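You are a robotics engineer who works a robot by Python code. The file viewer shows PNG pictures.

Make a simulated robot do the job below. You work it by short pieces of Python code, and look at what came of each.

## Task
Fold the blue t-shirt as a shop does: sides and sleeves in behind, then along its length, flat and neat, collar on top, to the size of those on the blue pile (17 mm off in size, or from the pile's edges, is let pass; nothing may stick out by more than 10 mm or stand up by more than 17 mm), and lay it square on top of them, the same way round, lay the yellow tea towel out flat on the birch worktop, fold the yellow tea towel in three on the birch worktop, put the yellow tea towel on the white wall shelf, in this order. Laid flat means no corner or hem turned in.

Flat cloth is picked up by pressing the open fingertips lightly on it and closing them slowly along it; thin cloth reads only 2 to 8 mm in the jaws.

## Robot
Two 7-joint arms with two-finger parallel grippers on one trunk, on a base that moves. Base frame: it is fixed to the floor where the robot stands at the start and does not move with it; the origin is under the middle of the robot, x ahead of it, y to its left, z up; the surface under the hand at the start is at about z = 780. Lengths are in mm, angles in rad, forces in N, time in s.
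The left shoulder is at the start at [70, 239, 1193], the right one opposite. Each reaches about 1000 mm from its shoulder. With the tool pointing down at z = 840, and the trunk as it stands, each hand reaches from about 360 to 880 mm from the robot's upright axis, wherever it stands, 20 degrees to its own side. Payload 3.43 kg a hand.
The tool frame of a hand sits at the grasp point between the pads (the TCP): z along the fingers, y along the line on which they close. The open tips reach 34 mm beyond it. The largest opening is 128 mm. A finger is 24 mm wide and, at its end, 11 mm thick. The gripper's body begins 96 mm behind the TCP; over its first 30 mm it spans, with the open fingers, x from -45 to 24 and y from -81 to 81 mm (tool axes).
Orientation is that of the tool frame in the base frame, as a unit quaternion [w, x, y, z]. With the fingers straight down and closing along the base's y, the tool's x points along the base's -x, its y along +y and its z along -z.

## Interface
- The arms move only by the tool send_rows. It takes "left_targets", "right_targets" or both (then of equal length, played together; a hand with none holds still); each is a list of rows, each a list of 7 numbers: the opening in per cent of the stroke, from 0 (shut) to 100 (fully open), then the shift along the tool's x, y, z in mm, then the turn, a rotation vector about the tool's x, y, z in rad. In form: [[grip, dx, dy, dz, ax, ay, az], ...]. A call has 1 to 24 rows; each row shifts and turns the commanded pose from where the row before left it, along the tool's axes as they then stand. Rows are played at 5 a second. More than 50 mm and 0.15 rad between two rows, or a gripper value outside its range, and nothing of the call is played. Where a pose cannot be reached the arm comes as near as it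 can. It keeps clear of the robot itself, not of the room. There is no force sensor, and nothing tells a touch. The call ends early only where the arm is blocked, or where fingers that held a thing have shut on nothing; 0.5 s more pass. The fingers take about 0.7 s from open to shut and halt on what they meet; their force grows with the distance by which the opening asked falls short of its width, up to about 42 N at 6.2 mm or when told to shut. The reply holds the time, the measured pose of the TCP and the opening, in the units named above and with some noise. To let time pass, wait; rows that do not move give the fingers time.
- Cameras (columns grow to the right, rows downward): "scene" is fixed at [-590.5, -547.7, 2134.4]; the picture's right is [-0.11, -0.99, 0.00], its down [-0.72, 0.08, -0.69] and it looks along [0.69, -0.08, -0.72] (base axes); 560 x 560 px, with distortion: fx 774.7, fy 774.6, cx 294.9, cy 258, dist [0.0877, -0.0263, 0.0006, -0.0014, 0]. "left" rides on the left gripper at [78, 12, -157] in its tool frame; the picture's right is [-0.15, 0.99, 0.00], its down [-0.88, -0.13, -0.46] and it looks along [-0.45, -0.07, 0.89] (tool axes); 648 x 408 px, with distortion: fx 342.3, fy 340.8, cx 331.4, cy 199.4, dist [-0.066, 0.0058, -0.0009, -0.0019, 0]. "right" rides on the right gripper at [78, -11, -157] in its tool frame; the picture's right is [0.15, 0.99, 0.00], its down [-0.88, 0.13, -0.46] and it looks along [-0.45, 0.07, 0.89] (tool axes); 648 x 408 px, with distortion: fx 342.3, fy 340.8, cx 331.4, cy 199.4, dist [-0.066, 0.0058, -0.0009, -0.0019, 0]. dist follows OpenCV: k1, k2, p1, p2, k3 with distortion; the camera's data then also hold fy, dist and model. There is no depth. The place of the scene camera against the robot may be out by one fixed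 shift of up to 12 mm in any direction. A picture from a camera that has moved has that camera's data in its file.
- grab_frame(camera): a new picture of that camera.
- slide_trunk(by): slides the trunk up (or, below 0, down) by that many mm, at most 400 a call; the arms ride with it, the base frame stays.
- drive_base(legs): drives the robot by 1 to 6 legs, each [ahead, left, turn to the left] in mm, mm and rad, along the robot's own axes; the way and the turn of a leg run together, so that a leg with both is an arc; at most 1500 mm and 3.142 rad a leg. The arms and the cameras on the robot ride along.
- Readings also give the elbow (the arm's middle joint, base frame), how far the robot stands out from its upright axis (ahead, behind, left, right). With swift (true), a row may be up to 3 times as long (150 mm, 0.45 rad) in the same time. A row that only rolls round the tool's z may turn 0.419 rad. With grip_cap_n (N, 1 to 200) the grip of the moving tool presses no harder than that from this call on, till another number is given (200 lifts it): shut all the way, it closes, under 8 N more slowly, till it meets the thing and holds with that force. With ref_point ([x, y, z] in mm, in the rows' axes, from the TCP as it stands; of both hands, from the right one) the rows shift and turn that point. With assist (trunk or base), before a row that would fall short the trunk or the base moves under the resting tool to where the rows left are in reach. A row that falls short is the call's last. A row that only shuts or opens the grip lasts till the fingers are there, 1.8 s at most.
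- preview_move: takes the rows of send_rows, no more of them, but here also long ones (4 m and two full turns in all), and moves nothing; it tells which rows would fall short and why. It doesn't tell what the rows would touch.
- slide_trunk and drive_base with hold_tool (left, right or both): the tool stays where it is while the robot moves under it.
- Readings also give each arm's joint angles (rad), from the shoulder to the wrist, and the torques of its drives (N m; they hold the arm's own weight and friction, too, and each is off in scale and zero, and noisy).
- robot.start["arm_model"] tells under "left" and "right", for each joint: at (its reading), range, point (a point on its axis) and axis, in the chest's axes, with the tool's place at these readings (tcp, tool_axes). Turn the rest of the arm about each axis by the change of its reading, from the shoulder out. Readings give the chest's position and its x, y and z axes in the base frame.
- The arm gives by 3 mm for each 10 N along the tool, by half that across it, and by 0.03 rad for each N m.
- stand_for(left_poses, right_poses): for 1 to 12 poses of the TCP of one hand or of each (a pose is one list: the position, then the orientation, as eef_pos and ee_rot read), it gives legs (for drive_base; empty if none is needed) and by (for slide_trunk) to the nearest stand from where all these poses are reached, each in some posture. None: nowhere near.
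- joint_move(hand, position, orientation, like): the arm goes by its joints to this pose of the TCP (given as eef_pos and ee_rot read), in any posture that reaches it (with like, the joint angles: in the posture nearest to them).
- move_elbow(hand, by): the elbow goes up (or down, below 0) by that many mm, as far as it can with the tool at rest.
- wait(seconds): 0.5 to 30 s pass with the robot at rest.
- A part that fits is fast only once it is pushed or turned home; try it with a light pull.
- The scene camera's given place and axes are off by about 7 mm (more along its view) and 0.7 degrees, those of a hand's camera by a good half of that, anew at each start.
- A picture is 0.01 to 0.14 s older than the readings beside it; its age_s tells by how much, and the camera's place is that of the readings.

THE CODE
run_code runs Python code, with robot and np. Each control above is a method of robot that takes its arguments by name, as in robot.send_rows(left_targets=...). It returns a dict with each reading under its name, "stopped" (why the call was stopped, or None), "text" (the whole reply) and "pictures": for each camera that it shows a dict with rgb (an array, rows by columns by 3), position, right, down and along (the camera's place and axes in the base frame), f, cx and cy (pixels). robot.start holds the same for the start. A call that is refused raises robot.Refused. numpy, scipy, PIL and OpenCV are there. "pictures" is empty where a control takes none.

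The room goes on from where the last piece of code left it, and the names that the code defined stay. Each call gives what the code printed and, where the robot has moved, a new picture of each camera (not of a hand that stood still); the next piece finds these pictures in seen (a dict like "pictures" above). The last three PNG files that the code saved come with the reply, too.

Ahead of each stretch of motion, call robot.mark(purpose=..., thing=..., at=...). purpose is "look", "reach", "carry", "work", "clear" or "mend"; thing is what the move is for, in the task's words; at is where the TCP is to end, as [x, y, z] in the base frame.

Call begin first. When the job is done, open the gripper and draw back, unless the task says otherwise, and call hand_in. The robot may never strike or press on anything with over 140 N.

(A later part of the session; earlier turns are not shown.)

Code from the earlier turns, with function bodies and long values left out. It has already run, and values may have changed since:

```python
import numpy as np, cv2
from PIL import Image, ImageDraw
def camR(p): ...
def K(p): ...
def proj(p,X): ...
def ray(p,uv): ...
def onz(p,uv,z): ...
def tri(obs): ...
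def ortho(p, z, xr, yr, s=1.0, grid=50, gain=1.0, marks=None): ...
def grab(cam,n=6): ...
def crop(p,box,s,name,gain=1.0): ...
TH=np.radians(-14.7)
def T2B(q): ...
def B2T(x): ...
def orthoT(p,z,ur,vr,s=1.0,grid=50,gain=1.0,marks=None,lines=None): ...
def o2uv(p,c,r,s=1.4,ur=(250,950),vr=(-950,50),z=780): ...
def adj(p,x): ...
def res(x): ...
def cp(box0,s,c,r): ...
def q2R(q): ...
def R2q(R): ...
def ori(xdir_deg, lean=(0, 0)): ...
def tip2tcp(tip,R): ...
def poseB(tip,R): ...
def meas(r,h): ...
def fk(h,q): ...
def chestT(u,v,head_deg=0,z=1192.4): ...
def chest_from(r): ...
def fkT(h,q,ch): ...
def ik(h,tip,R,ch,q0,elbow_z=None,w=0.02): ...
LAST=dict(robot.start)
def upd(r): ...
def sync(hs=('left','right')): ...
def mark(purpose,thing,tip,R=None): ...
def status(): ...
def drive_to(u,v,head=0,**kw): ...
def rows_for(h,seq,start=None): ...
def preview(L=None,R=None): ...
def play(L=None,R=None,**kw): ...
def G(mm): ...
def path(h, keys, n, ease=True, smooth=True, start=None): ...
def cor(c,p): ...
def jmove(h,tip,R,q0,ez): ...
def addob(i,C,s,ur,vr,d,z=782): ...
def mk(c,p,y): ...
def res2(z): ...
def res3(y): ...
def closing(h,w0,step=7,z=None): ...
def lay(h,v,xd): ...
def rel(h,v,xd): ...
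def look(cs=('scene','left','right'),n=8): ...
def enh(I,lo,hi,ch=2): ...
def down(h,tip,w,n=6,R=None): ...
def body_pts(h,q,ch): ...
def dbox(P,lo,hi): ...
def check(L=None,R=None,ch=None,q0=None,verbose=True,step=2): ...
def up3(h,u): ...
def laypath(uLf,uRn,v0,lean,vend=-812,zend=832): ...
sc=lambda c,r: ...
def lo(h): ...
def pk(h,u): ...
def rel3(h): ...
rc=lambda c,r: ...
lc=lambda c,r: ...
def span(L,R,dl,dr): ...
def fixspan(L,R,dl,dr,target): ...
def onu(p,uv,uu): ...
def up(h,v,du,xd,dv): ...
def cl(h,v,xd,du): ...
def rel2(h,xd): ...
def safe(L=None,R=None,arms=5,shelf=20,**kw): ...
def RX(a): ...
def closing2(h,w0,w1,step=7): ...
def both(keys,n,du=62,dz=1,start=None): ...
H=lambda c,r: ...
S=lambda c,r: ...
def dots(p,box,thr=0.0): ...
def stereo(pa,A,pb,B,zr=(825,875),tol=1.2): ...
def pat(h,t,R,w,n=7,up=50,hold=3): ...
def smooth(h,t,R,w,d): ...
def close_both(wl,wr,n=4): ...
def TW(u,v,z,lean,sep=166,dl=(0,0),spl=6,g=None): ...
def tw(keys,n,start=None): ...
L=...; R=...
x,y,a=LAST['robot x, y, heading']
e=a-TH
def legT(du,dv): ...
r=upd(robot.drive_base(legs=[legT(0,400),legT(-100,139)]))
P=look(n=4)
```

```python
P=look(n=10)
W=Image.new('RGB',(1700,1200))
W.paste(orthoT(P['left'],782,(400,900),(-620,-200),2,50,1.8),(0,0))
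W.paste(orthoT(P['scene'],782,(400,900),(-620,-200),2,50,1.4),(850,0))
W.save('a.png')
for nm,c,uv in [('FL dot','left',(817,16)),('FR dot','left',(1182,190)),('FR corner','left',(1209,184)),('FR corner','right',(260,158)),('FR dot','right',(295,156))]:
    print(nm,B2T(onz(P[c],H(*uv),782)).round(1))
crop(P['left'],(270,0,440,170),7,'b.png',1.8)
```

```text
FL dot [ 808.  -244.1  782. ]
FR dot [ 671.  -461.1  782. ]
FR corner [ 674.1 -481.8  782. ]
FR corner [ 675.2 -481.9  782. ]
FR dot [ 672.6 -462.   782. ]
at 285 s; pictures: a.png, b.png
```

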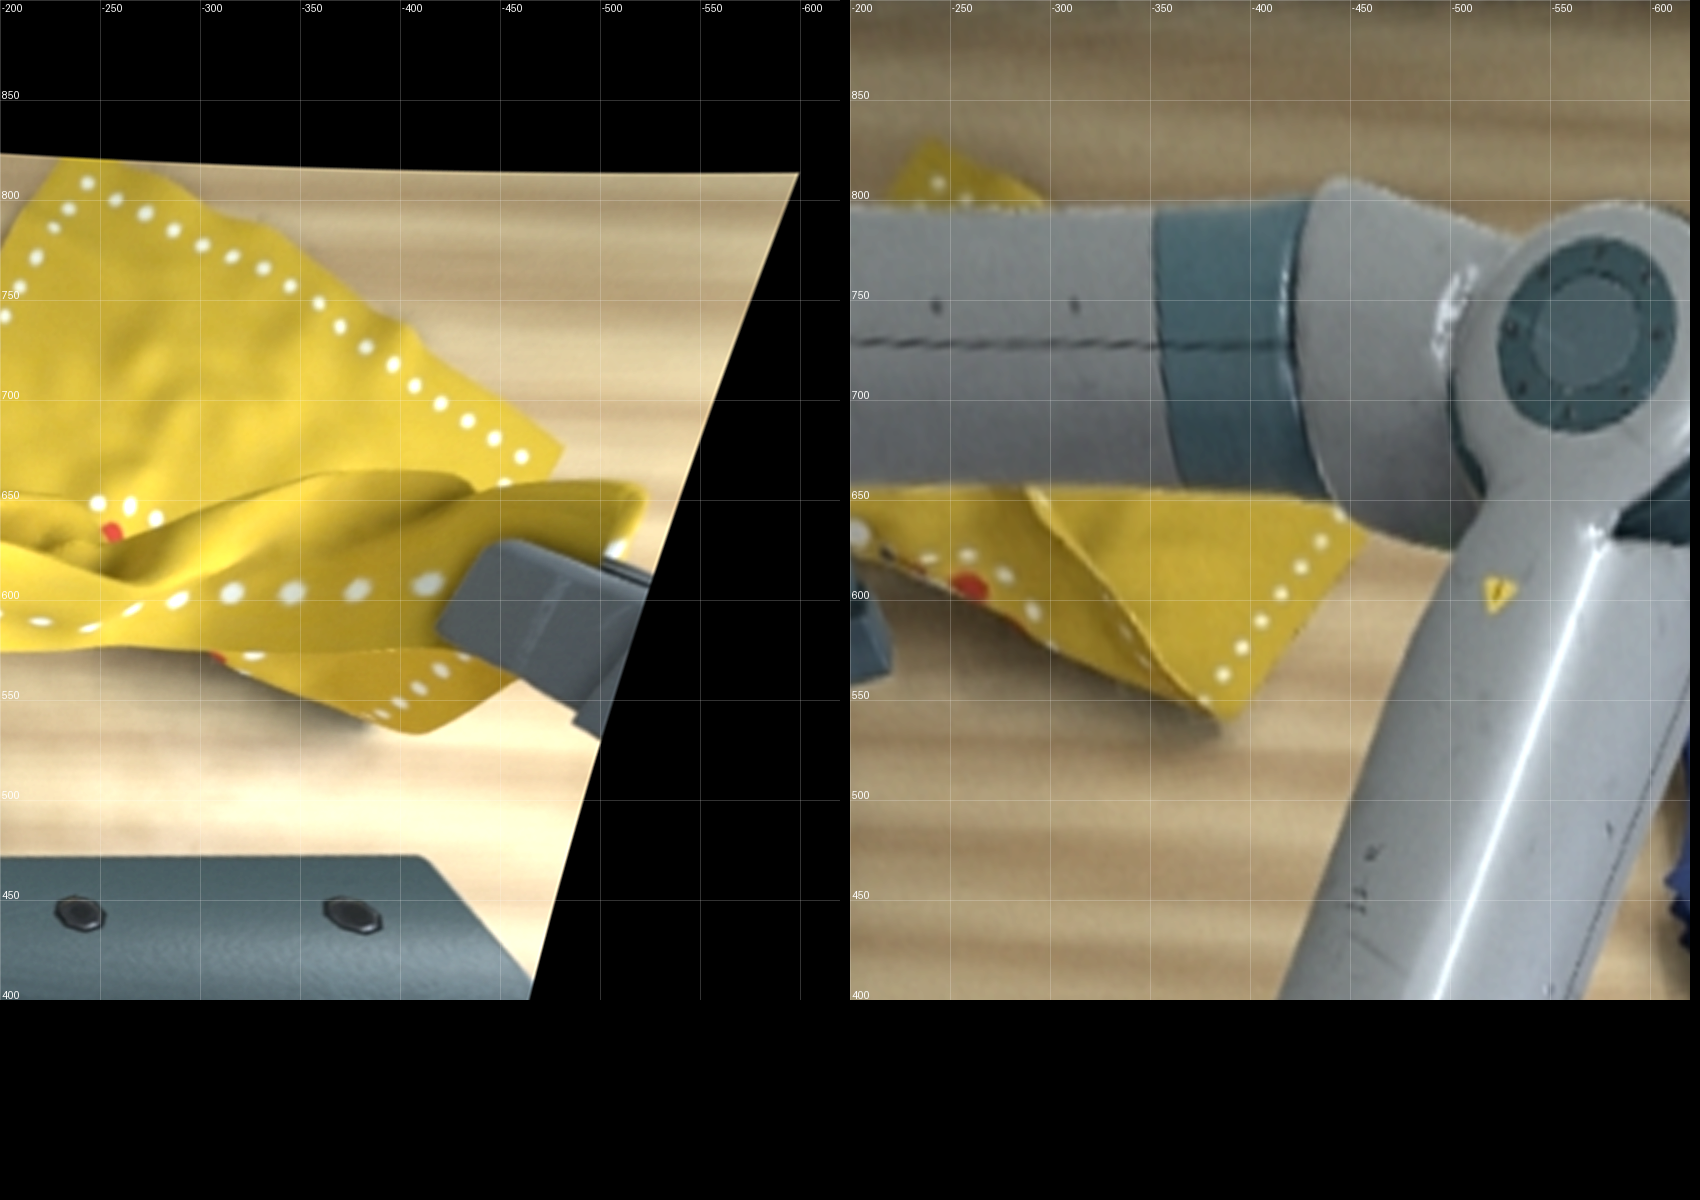

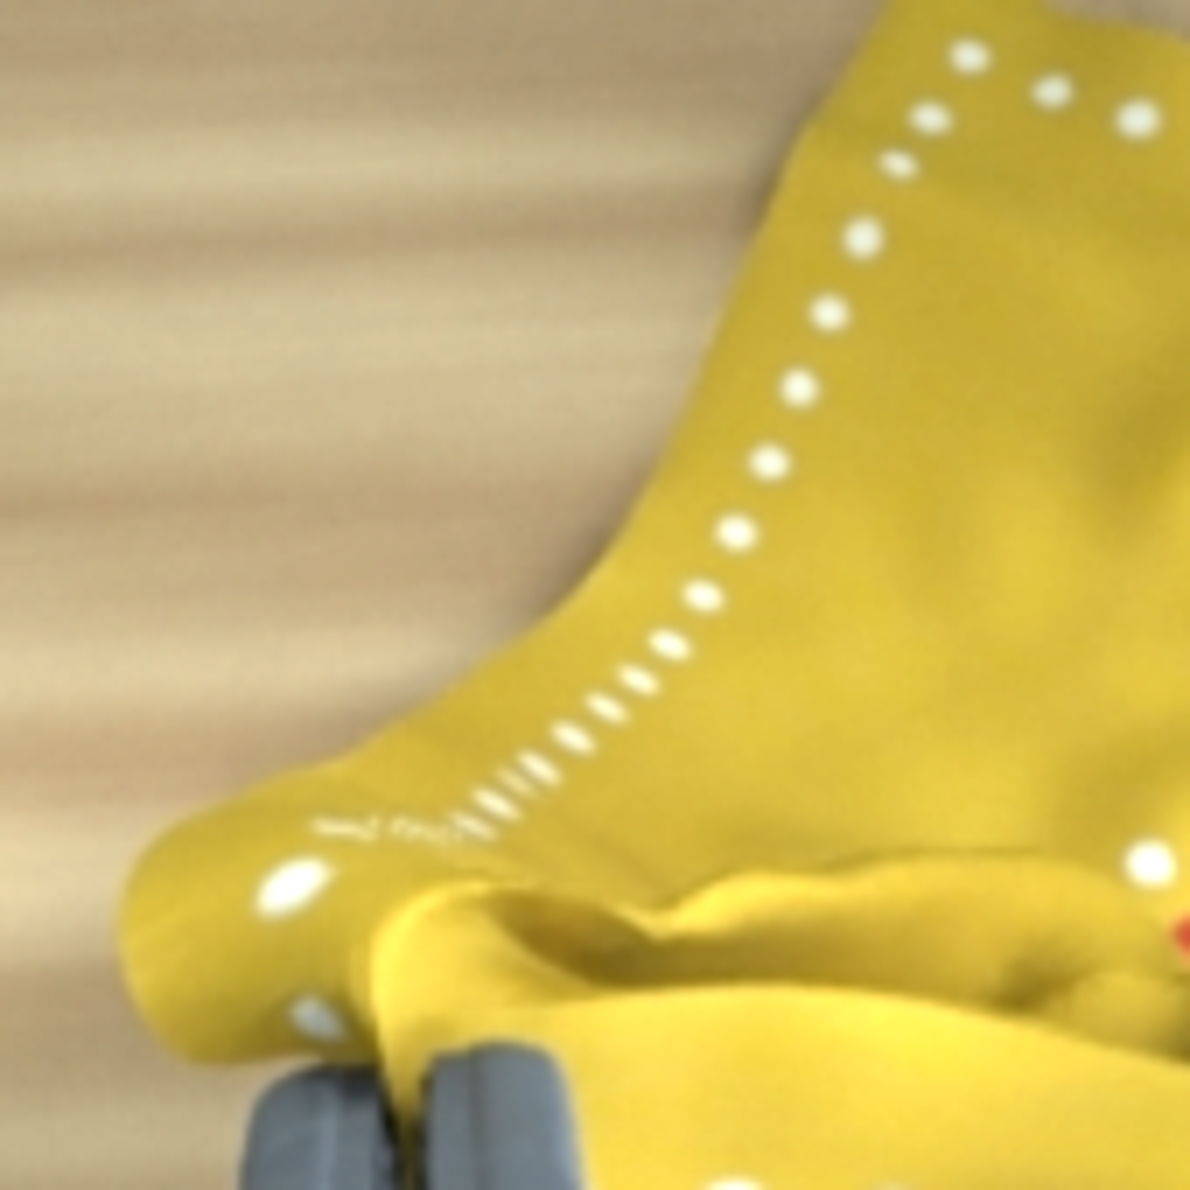

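```python
k=dict(sep=166,dl=(12,-4),spl=7)
L,R=tw([(520,-255,950,-33,dict(sep=165,dl=(6,-10),spl=7)),(440,-305,905,-25,k)],11)
safe(L,R,arms=3,step=2)
mark('work','yellow tea towel',(345,-225,790),L[-1][1])
play(L,R); status()
P=look(n=6)
W=Image.new('RGB',(1700,1200))
W.paste(orthoT(P['left'],782,(300,900),(-540,-120),2,50,1.8),(0,0))
W.paste(orthoT(P['scene'],782,(300,900),(-540,-120),2,50,1.4),(850,0))
W.save('a.png')
crop(P['left'],(0,0,648,408),2,'b.png',1.8)
crop(P['right'],(0,0,648,408),2,'c.png',1.4)
```

```text
{'arms': 16, 'shelfL': 186, 'shelfR': 165, 'wall': 348, 'err': 0} {'left': [1.65, 0.31, -1.81, 1.92, 1.11, -1.27, -1.39], 'right': [1.71, 0.8, -1.89, 2.15, 1.09, -1.15, 1.51]}
every row is in reach
left: tip [ 451.2 -222.6  901.5] open 2.6 q [1.651, 0.319, -1.803, 1.939, 1.101, -1.279, -1.386] elbow [ 313.  138. 1220.] err [-0.8 -0.6  0.5] [ 0.  -0.1 -0.2]
right: tip [ 439.7 -388.7  905.1] open 2.9 q [1.716, 0.791, -1.89, 2.155, 1.094, -1.161, 1.525] elbow [ 218. -729. 1231.] err [-0.3 -0.7  0.1] [-0.1  0.1 -0.2]
base [-171.7 -204.2] -0.08 chest z 1194.0 t 287.8
at 288 s; pictures: scene, right, left, a.png, b.png, c.png
```

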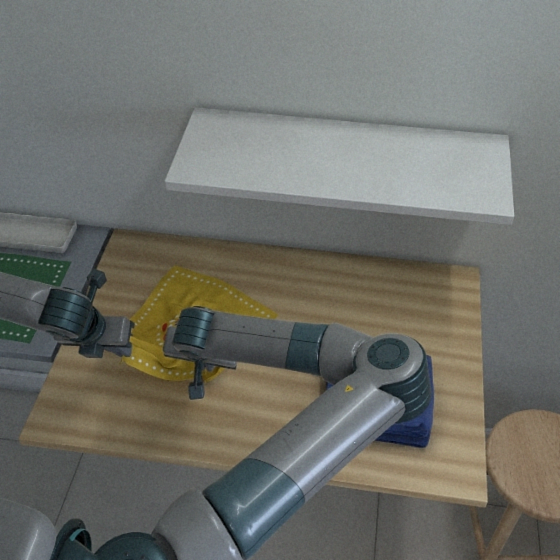

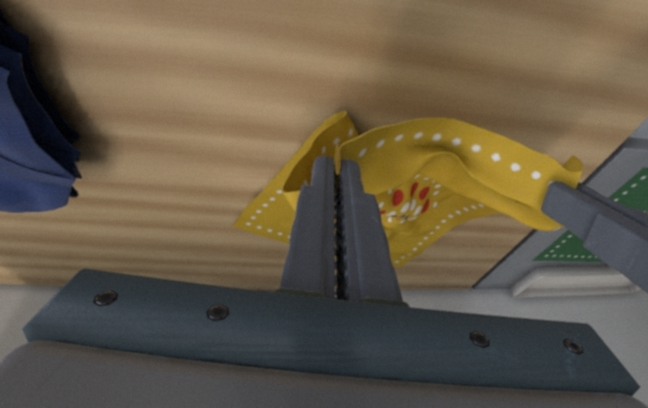

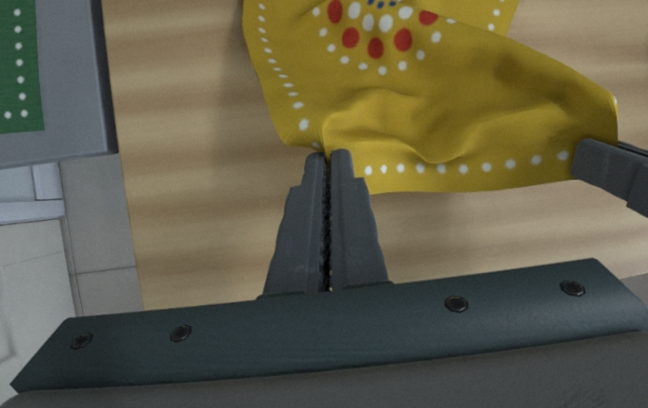

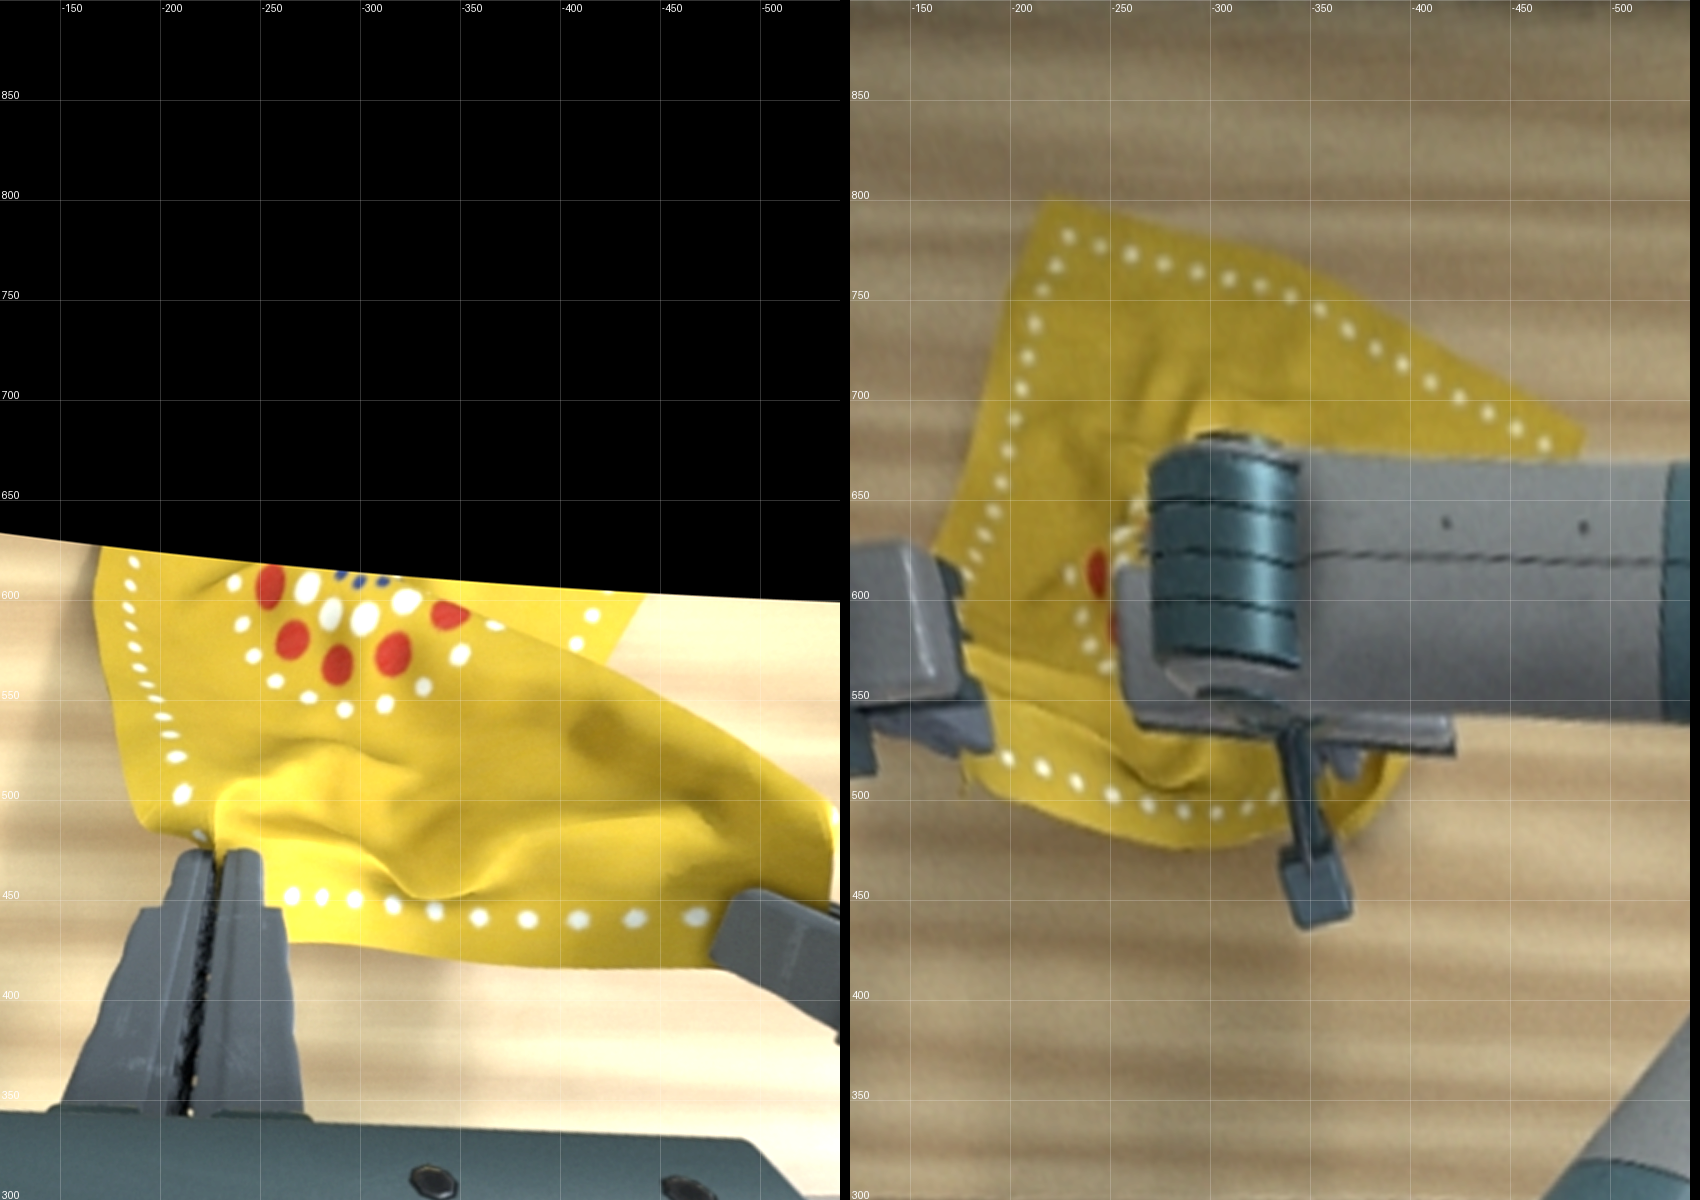

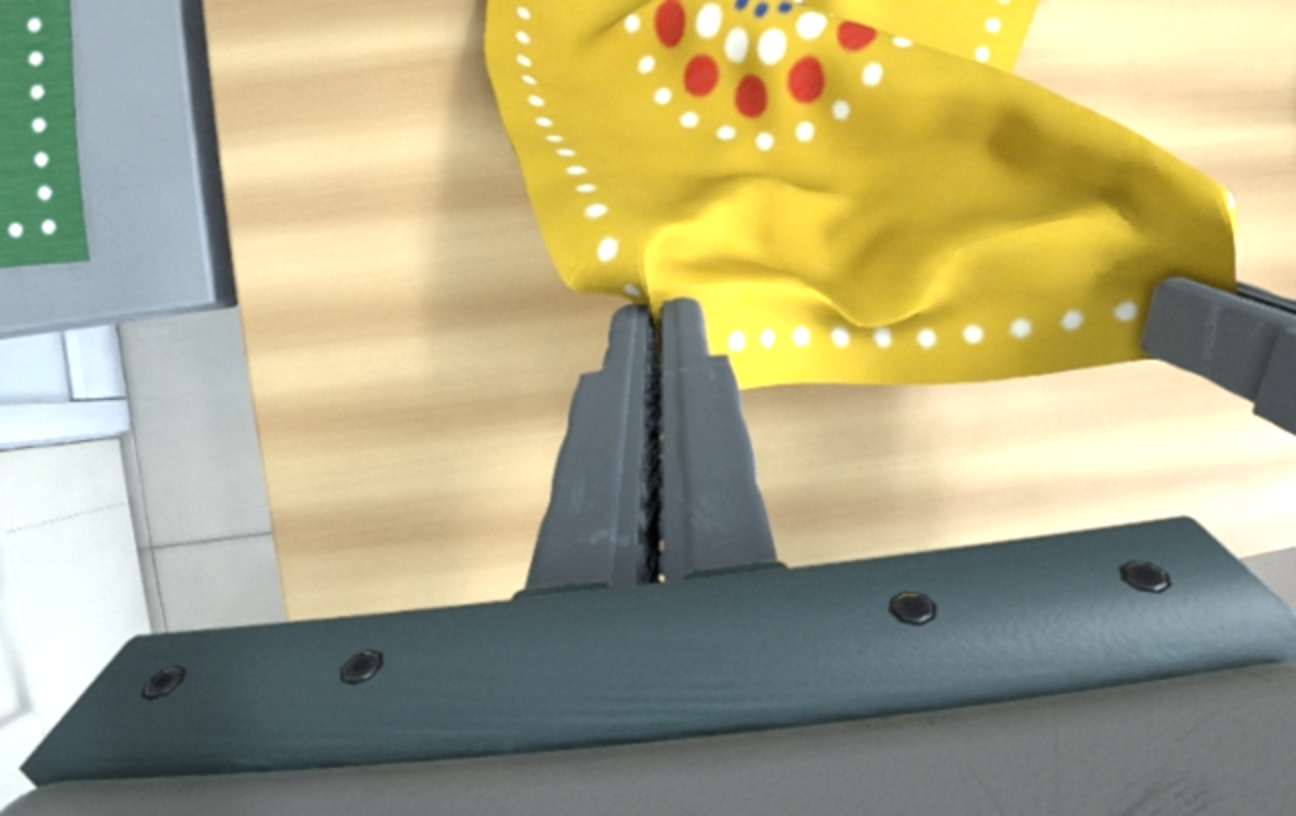

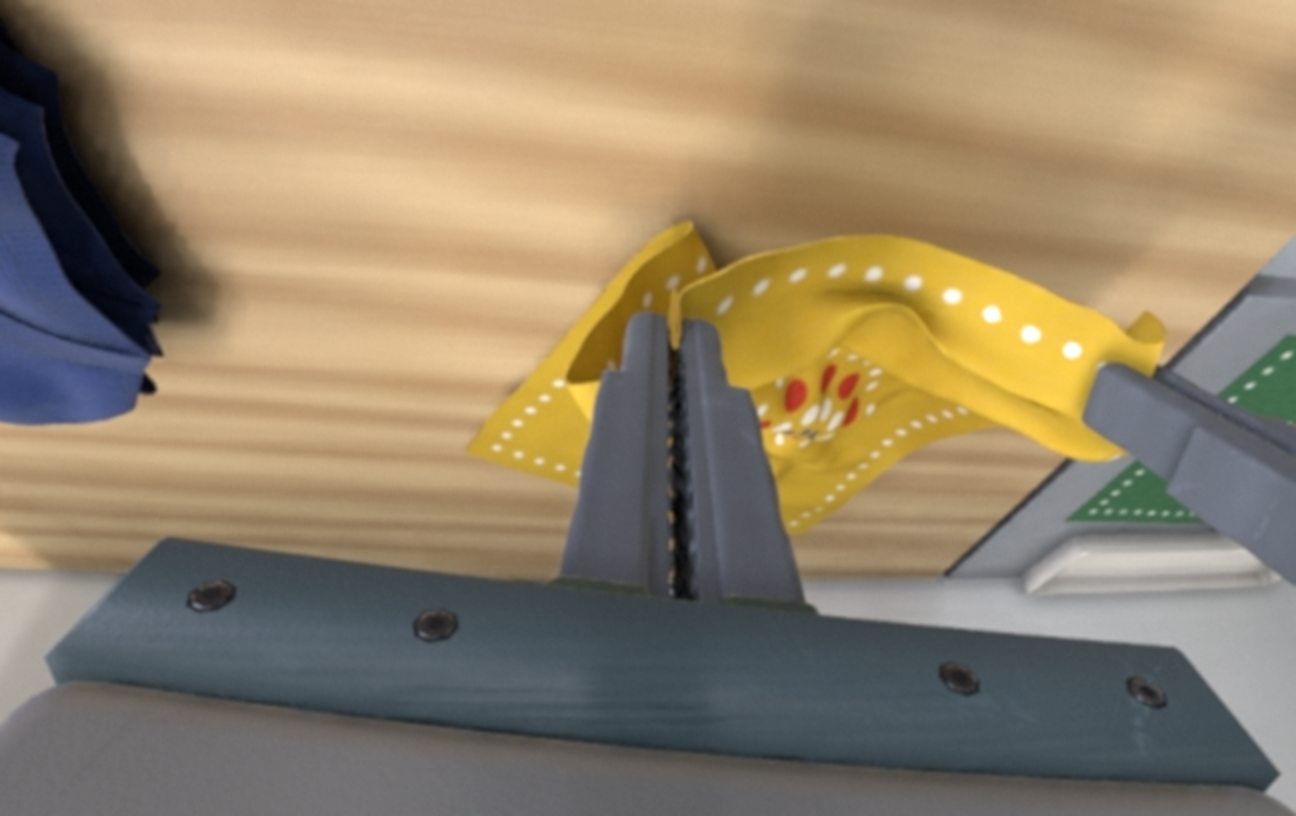

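```python
L,R=tw([(385,-298,852,-16,dict(sep=167,dl=(13,-2),spl=6)),(350,-293,812,-7,dict(sep=168,dl=(13,-3),spl=4)),(340,-292,800,-3,dict(sep=168,dl=(13,-4),spl=4))],9)
safe(L,R,arms=-8,step=2)
play(L,R); status()
P=look(n=6)
W=Image.new('RGB',(1700,1200))
W.paste(orthoT(P['left'],782,(280,880),(-540,-120),2,50,1.8),(0,0))
W.paste(orthoT(P['scene'],782,(280,880),(-540,-120),2,50,1.4),(850,0))
W.save('a.png')
crop(P['left'],(0,0,648,408),2,'b.png',1.8)
crop(P['right'],(0,0,648,408),2,'c.png',1.4)
```

```text
{'arms': 7, 'shelfL': 211, 'shelfR': 261, 'wall': 445, 'err': 0} {'left': [1.5, 0.31, -1.84, 1.88, 1.36, -1.25, -1.53], 'right': [1.58, 0.71, -1.96, 2.09, 1.34, -1.16, 1.43]}
every row is in reach
left: tip [ 352.5 -208.2  796.3] open 2.6 q [1.506, 0.318, -1.845, 1.892, 1.354, -1.243, -1.524] elbow [ 313.  137. 1158.] err [-0.5 -0.2  0.3] [-0.1  0.  -0.4]
right: tip [ 339.6 -376.   800. ] open 2.9 q [1.592, 0.71, -1.967, 2.1, 1.337, -1.157, 1.44] elbow [ 242. -702. 1188.] err [-0.4 -0.   0. ] [ 0.1  0.1 -0.1]
base [-171.7 -204.2] -0.08 chest z 1193.5 t 290.6
at 291 s; pictures: scene, right, left, a.png, b.png, c.png
```

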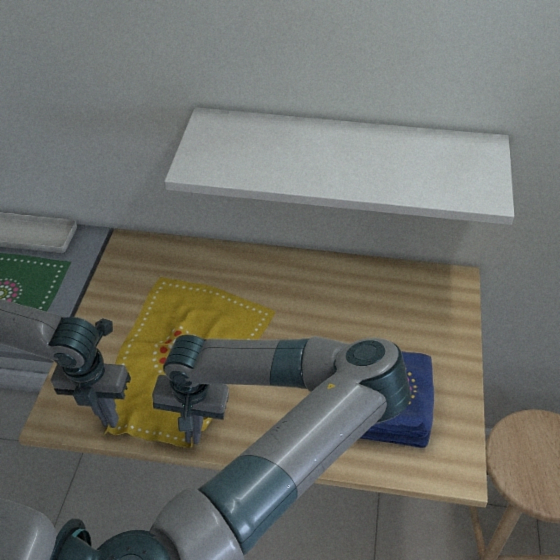

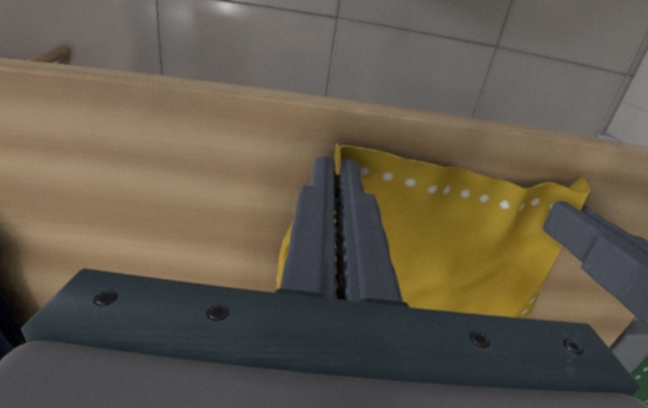

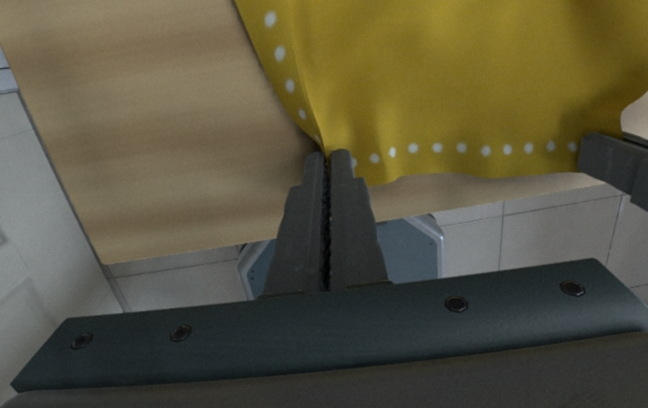

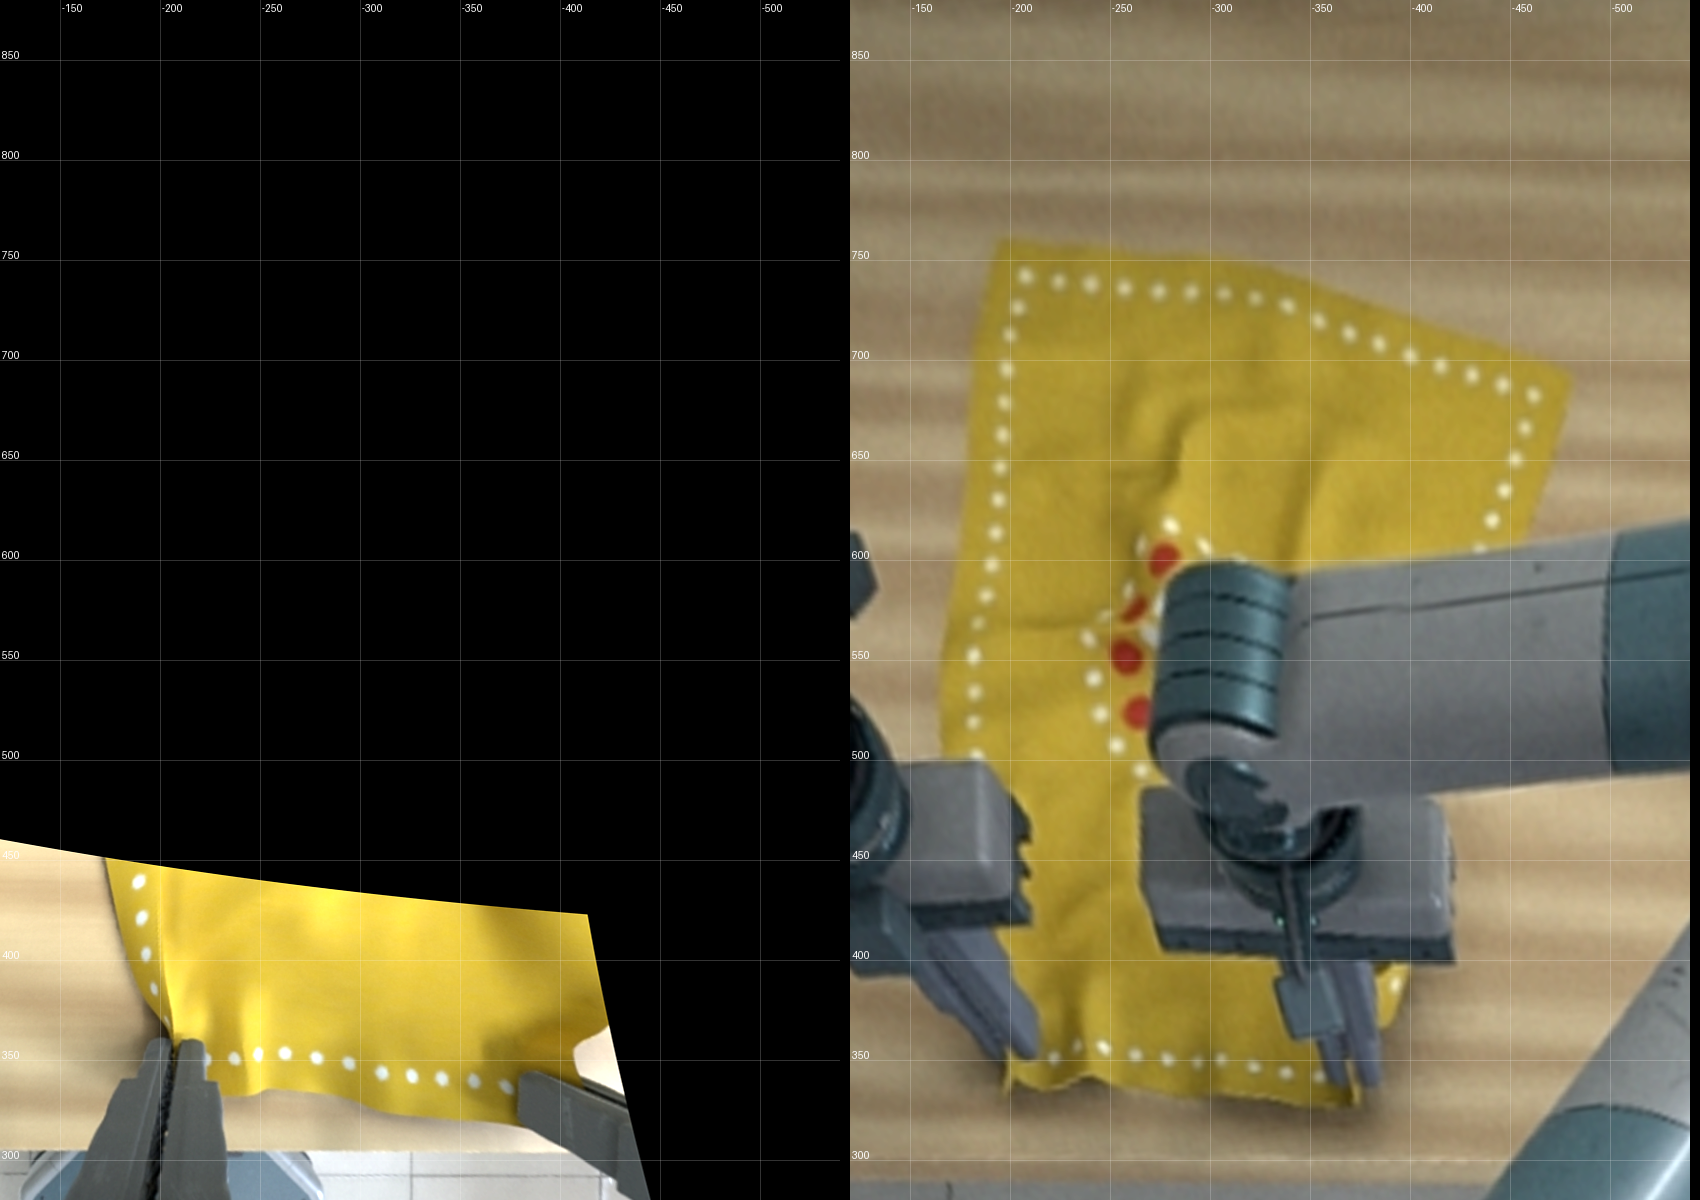

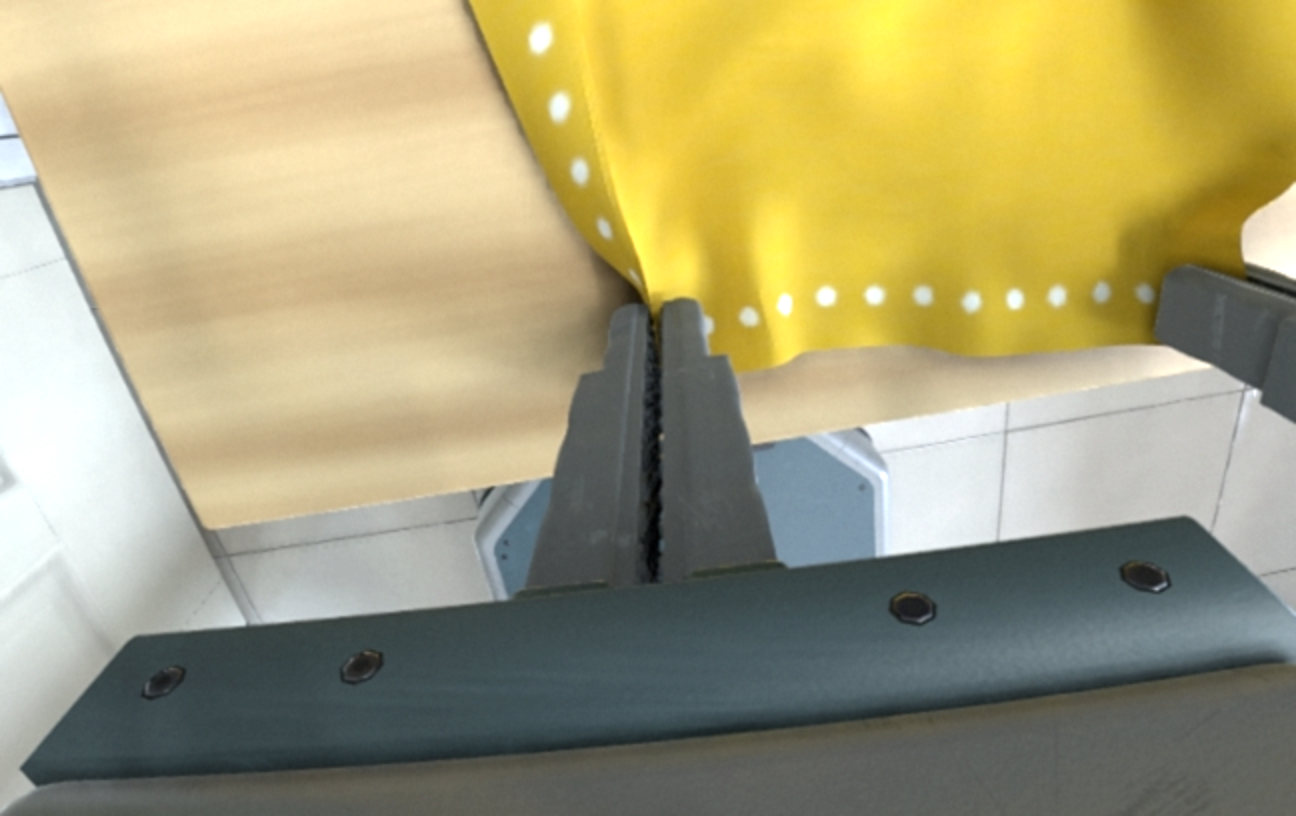

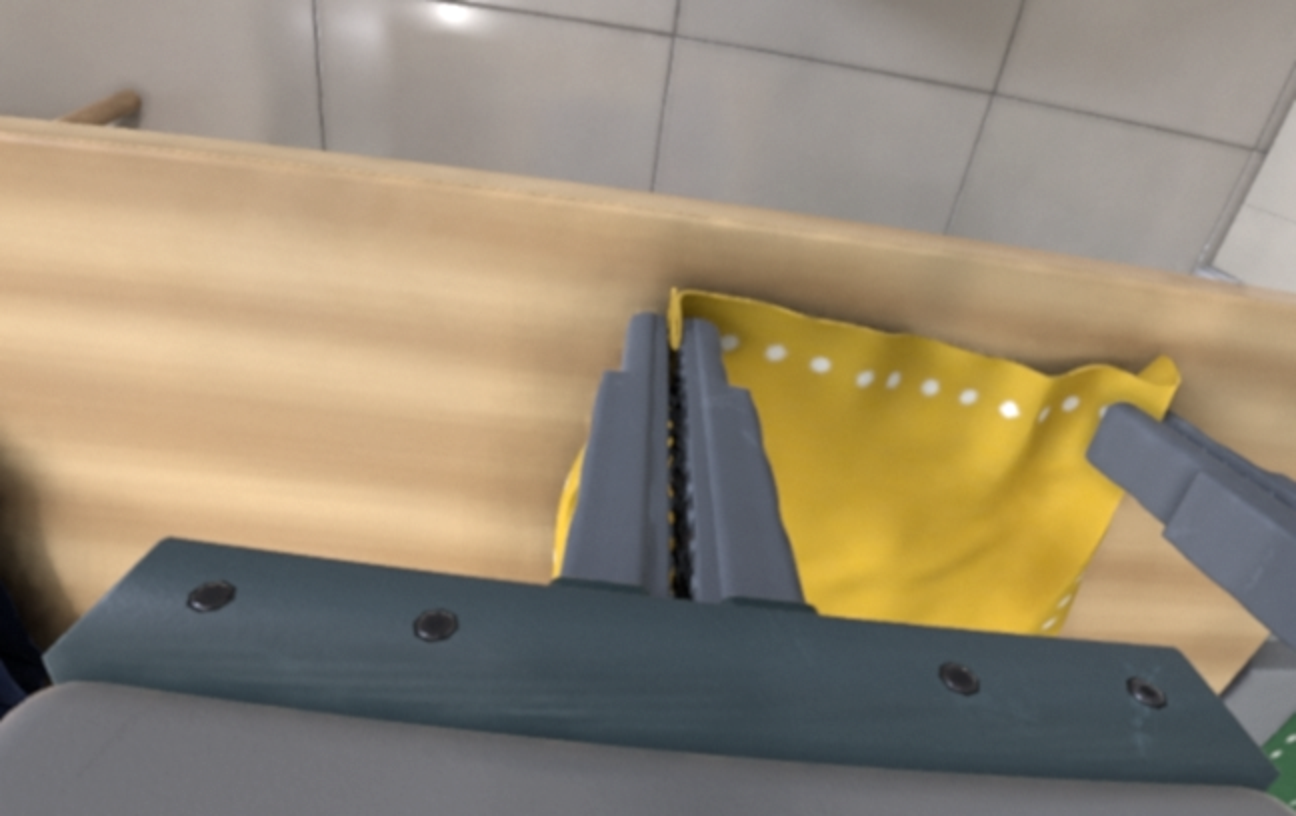

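```python
def RLo(spl,lean=0): return RX(-spl)@ori(0,(lean,0))
def RRo(spl,lean=0): return RX(spl)@ori(180,(lean,0))
A_=np.array
L=[(A_([353,-209,790.]),RLo(4,-2),0),(A_([353,-211,784.]),RLo(4,-1),0),(A_([353,-212,781.]),RLo(4),0)]
R=[(A_([340,-375,792.]),RRo(4,-2),0),(A_([340,-371,786.]),RRo(4,-1),0),(A_([340,-369,781.5]),RRo(4),0)]
ws=[10,19,28,37,46,54]
for i,w in enumerate(ws):
    f=(i+1)/len(ws); sp=max(0,4-1.6*(i+1))
    L.append((A_([353,-212+(w-3)/2+5*f,780.3]),RLo(sp),G(w)))
    R.append((A_([340,-369-(w-3)/2-7*f,780.8]),RRo(sp),G(w)))
L.append((L[-1][0]+[0,1,0],L[-1][1],G(54))); R.append((R[-1][0]+[0,-1,0],R[-1][1],G(54)))
L2=[(L[-1][0]+[0,1,8],L[-1][1],G(54))]; R2=[(R[-1][0]+[0,-1,8],R[-1][1],G(54))]
L2+=path('left',[((360,-178,840),RLo(0,-4),None),((450,-185,930),RLo(0,-18),G(70))],7,start=L2[-1])
R2+=path('right',[((348,-405,840),RRo(0,-4),None),((440,-430,930),RRo(0,-18),G(70))],7,start=R2[-1])
safe(L+L2,R+R2,arms=-8,step=2)
mark('work','yellow tea towel',L[-1][0],L[-1][1])
play(L,R); status()
Pr=look(n=3)
mark('clear','yellow tea towel',L2[-1][0],L2[-1][1])
play(L2,R2); status()
P=look(n=6)
W=Image.new('RGB',(1700,1200))
W.paste(orthoT(P['left'],782,(280,880),(-540,-120),2,50,1.8),(0,0))
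W.paste(orthoT(P['scene'],782,(280,880),(-540,-120),2,50,1.4),(850,0))
W.save('a.png')
crop(P['left'],(0,0,648,408),2,'b.png',1.8)
crop(P['right'],(0,0,648,408),2,'c.png',1.4)
```

```text
{'arms': -4, 'shelfL': 187, 'shelfR': 231, 'wall': 417, 'err': 0} {'left': [1.73, 0.33, -1.79, 1.85, 1.35, -1.36, -1.58], 'right': [1.81, 0.79, -1.91, 2.05, 1.33, -1.25, 1.31]}
every row is in reach
left: tip [ 352.6 -181.8  781.6] open 54.1 q [1.508, 0.319, -1.881, 1.847, 1.414, -1.271, -1.587] elbow [ 312.  139. 1158.] err [-0.4 -1.3  1.3] [ 0.  -0.1 -0.4]
right: tip [ 339.7 -402.5  781.8] open 54.2 q [1.573, 0.71, -1.988, 2.044, 1.367, -1.196, 1.374] elbow [ 241. -703. 1182.] err [-0.3  0.   1. ] [ 0.4 -0.2 -0.1]
base [-171.7 -204.2] -0.08 chest z 1193.6 t 293.2
left: tip [ 449.1 -184.4  930.1] open 71.2 q [1.733, 0.337, -1.792, 1.876, 1.339, -1.354, -1.566] elbow [ 307.  145. 1255.] err [-0.9  0.6  0.1] [-0.  -0.3 -0.3]
right: tip [ 439.5 -431.   930.1] open 68.6 q [1.813, 0.792, -1.909, 2.066, 1.328, -1.258, 1.323] elbow [ 213. -729. 1262.] err [-0.5 -1.   0.1] [-0.2 -0.  -0.1]
base [-171.7 -204.2] -0.08 chest z 1194.3 t 296.4
at 296 s; pictures: scene, right, left, a.png, b.png, c.png
```

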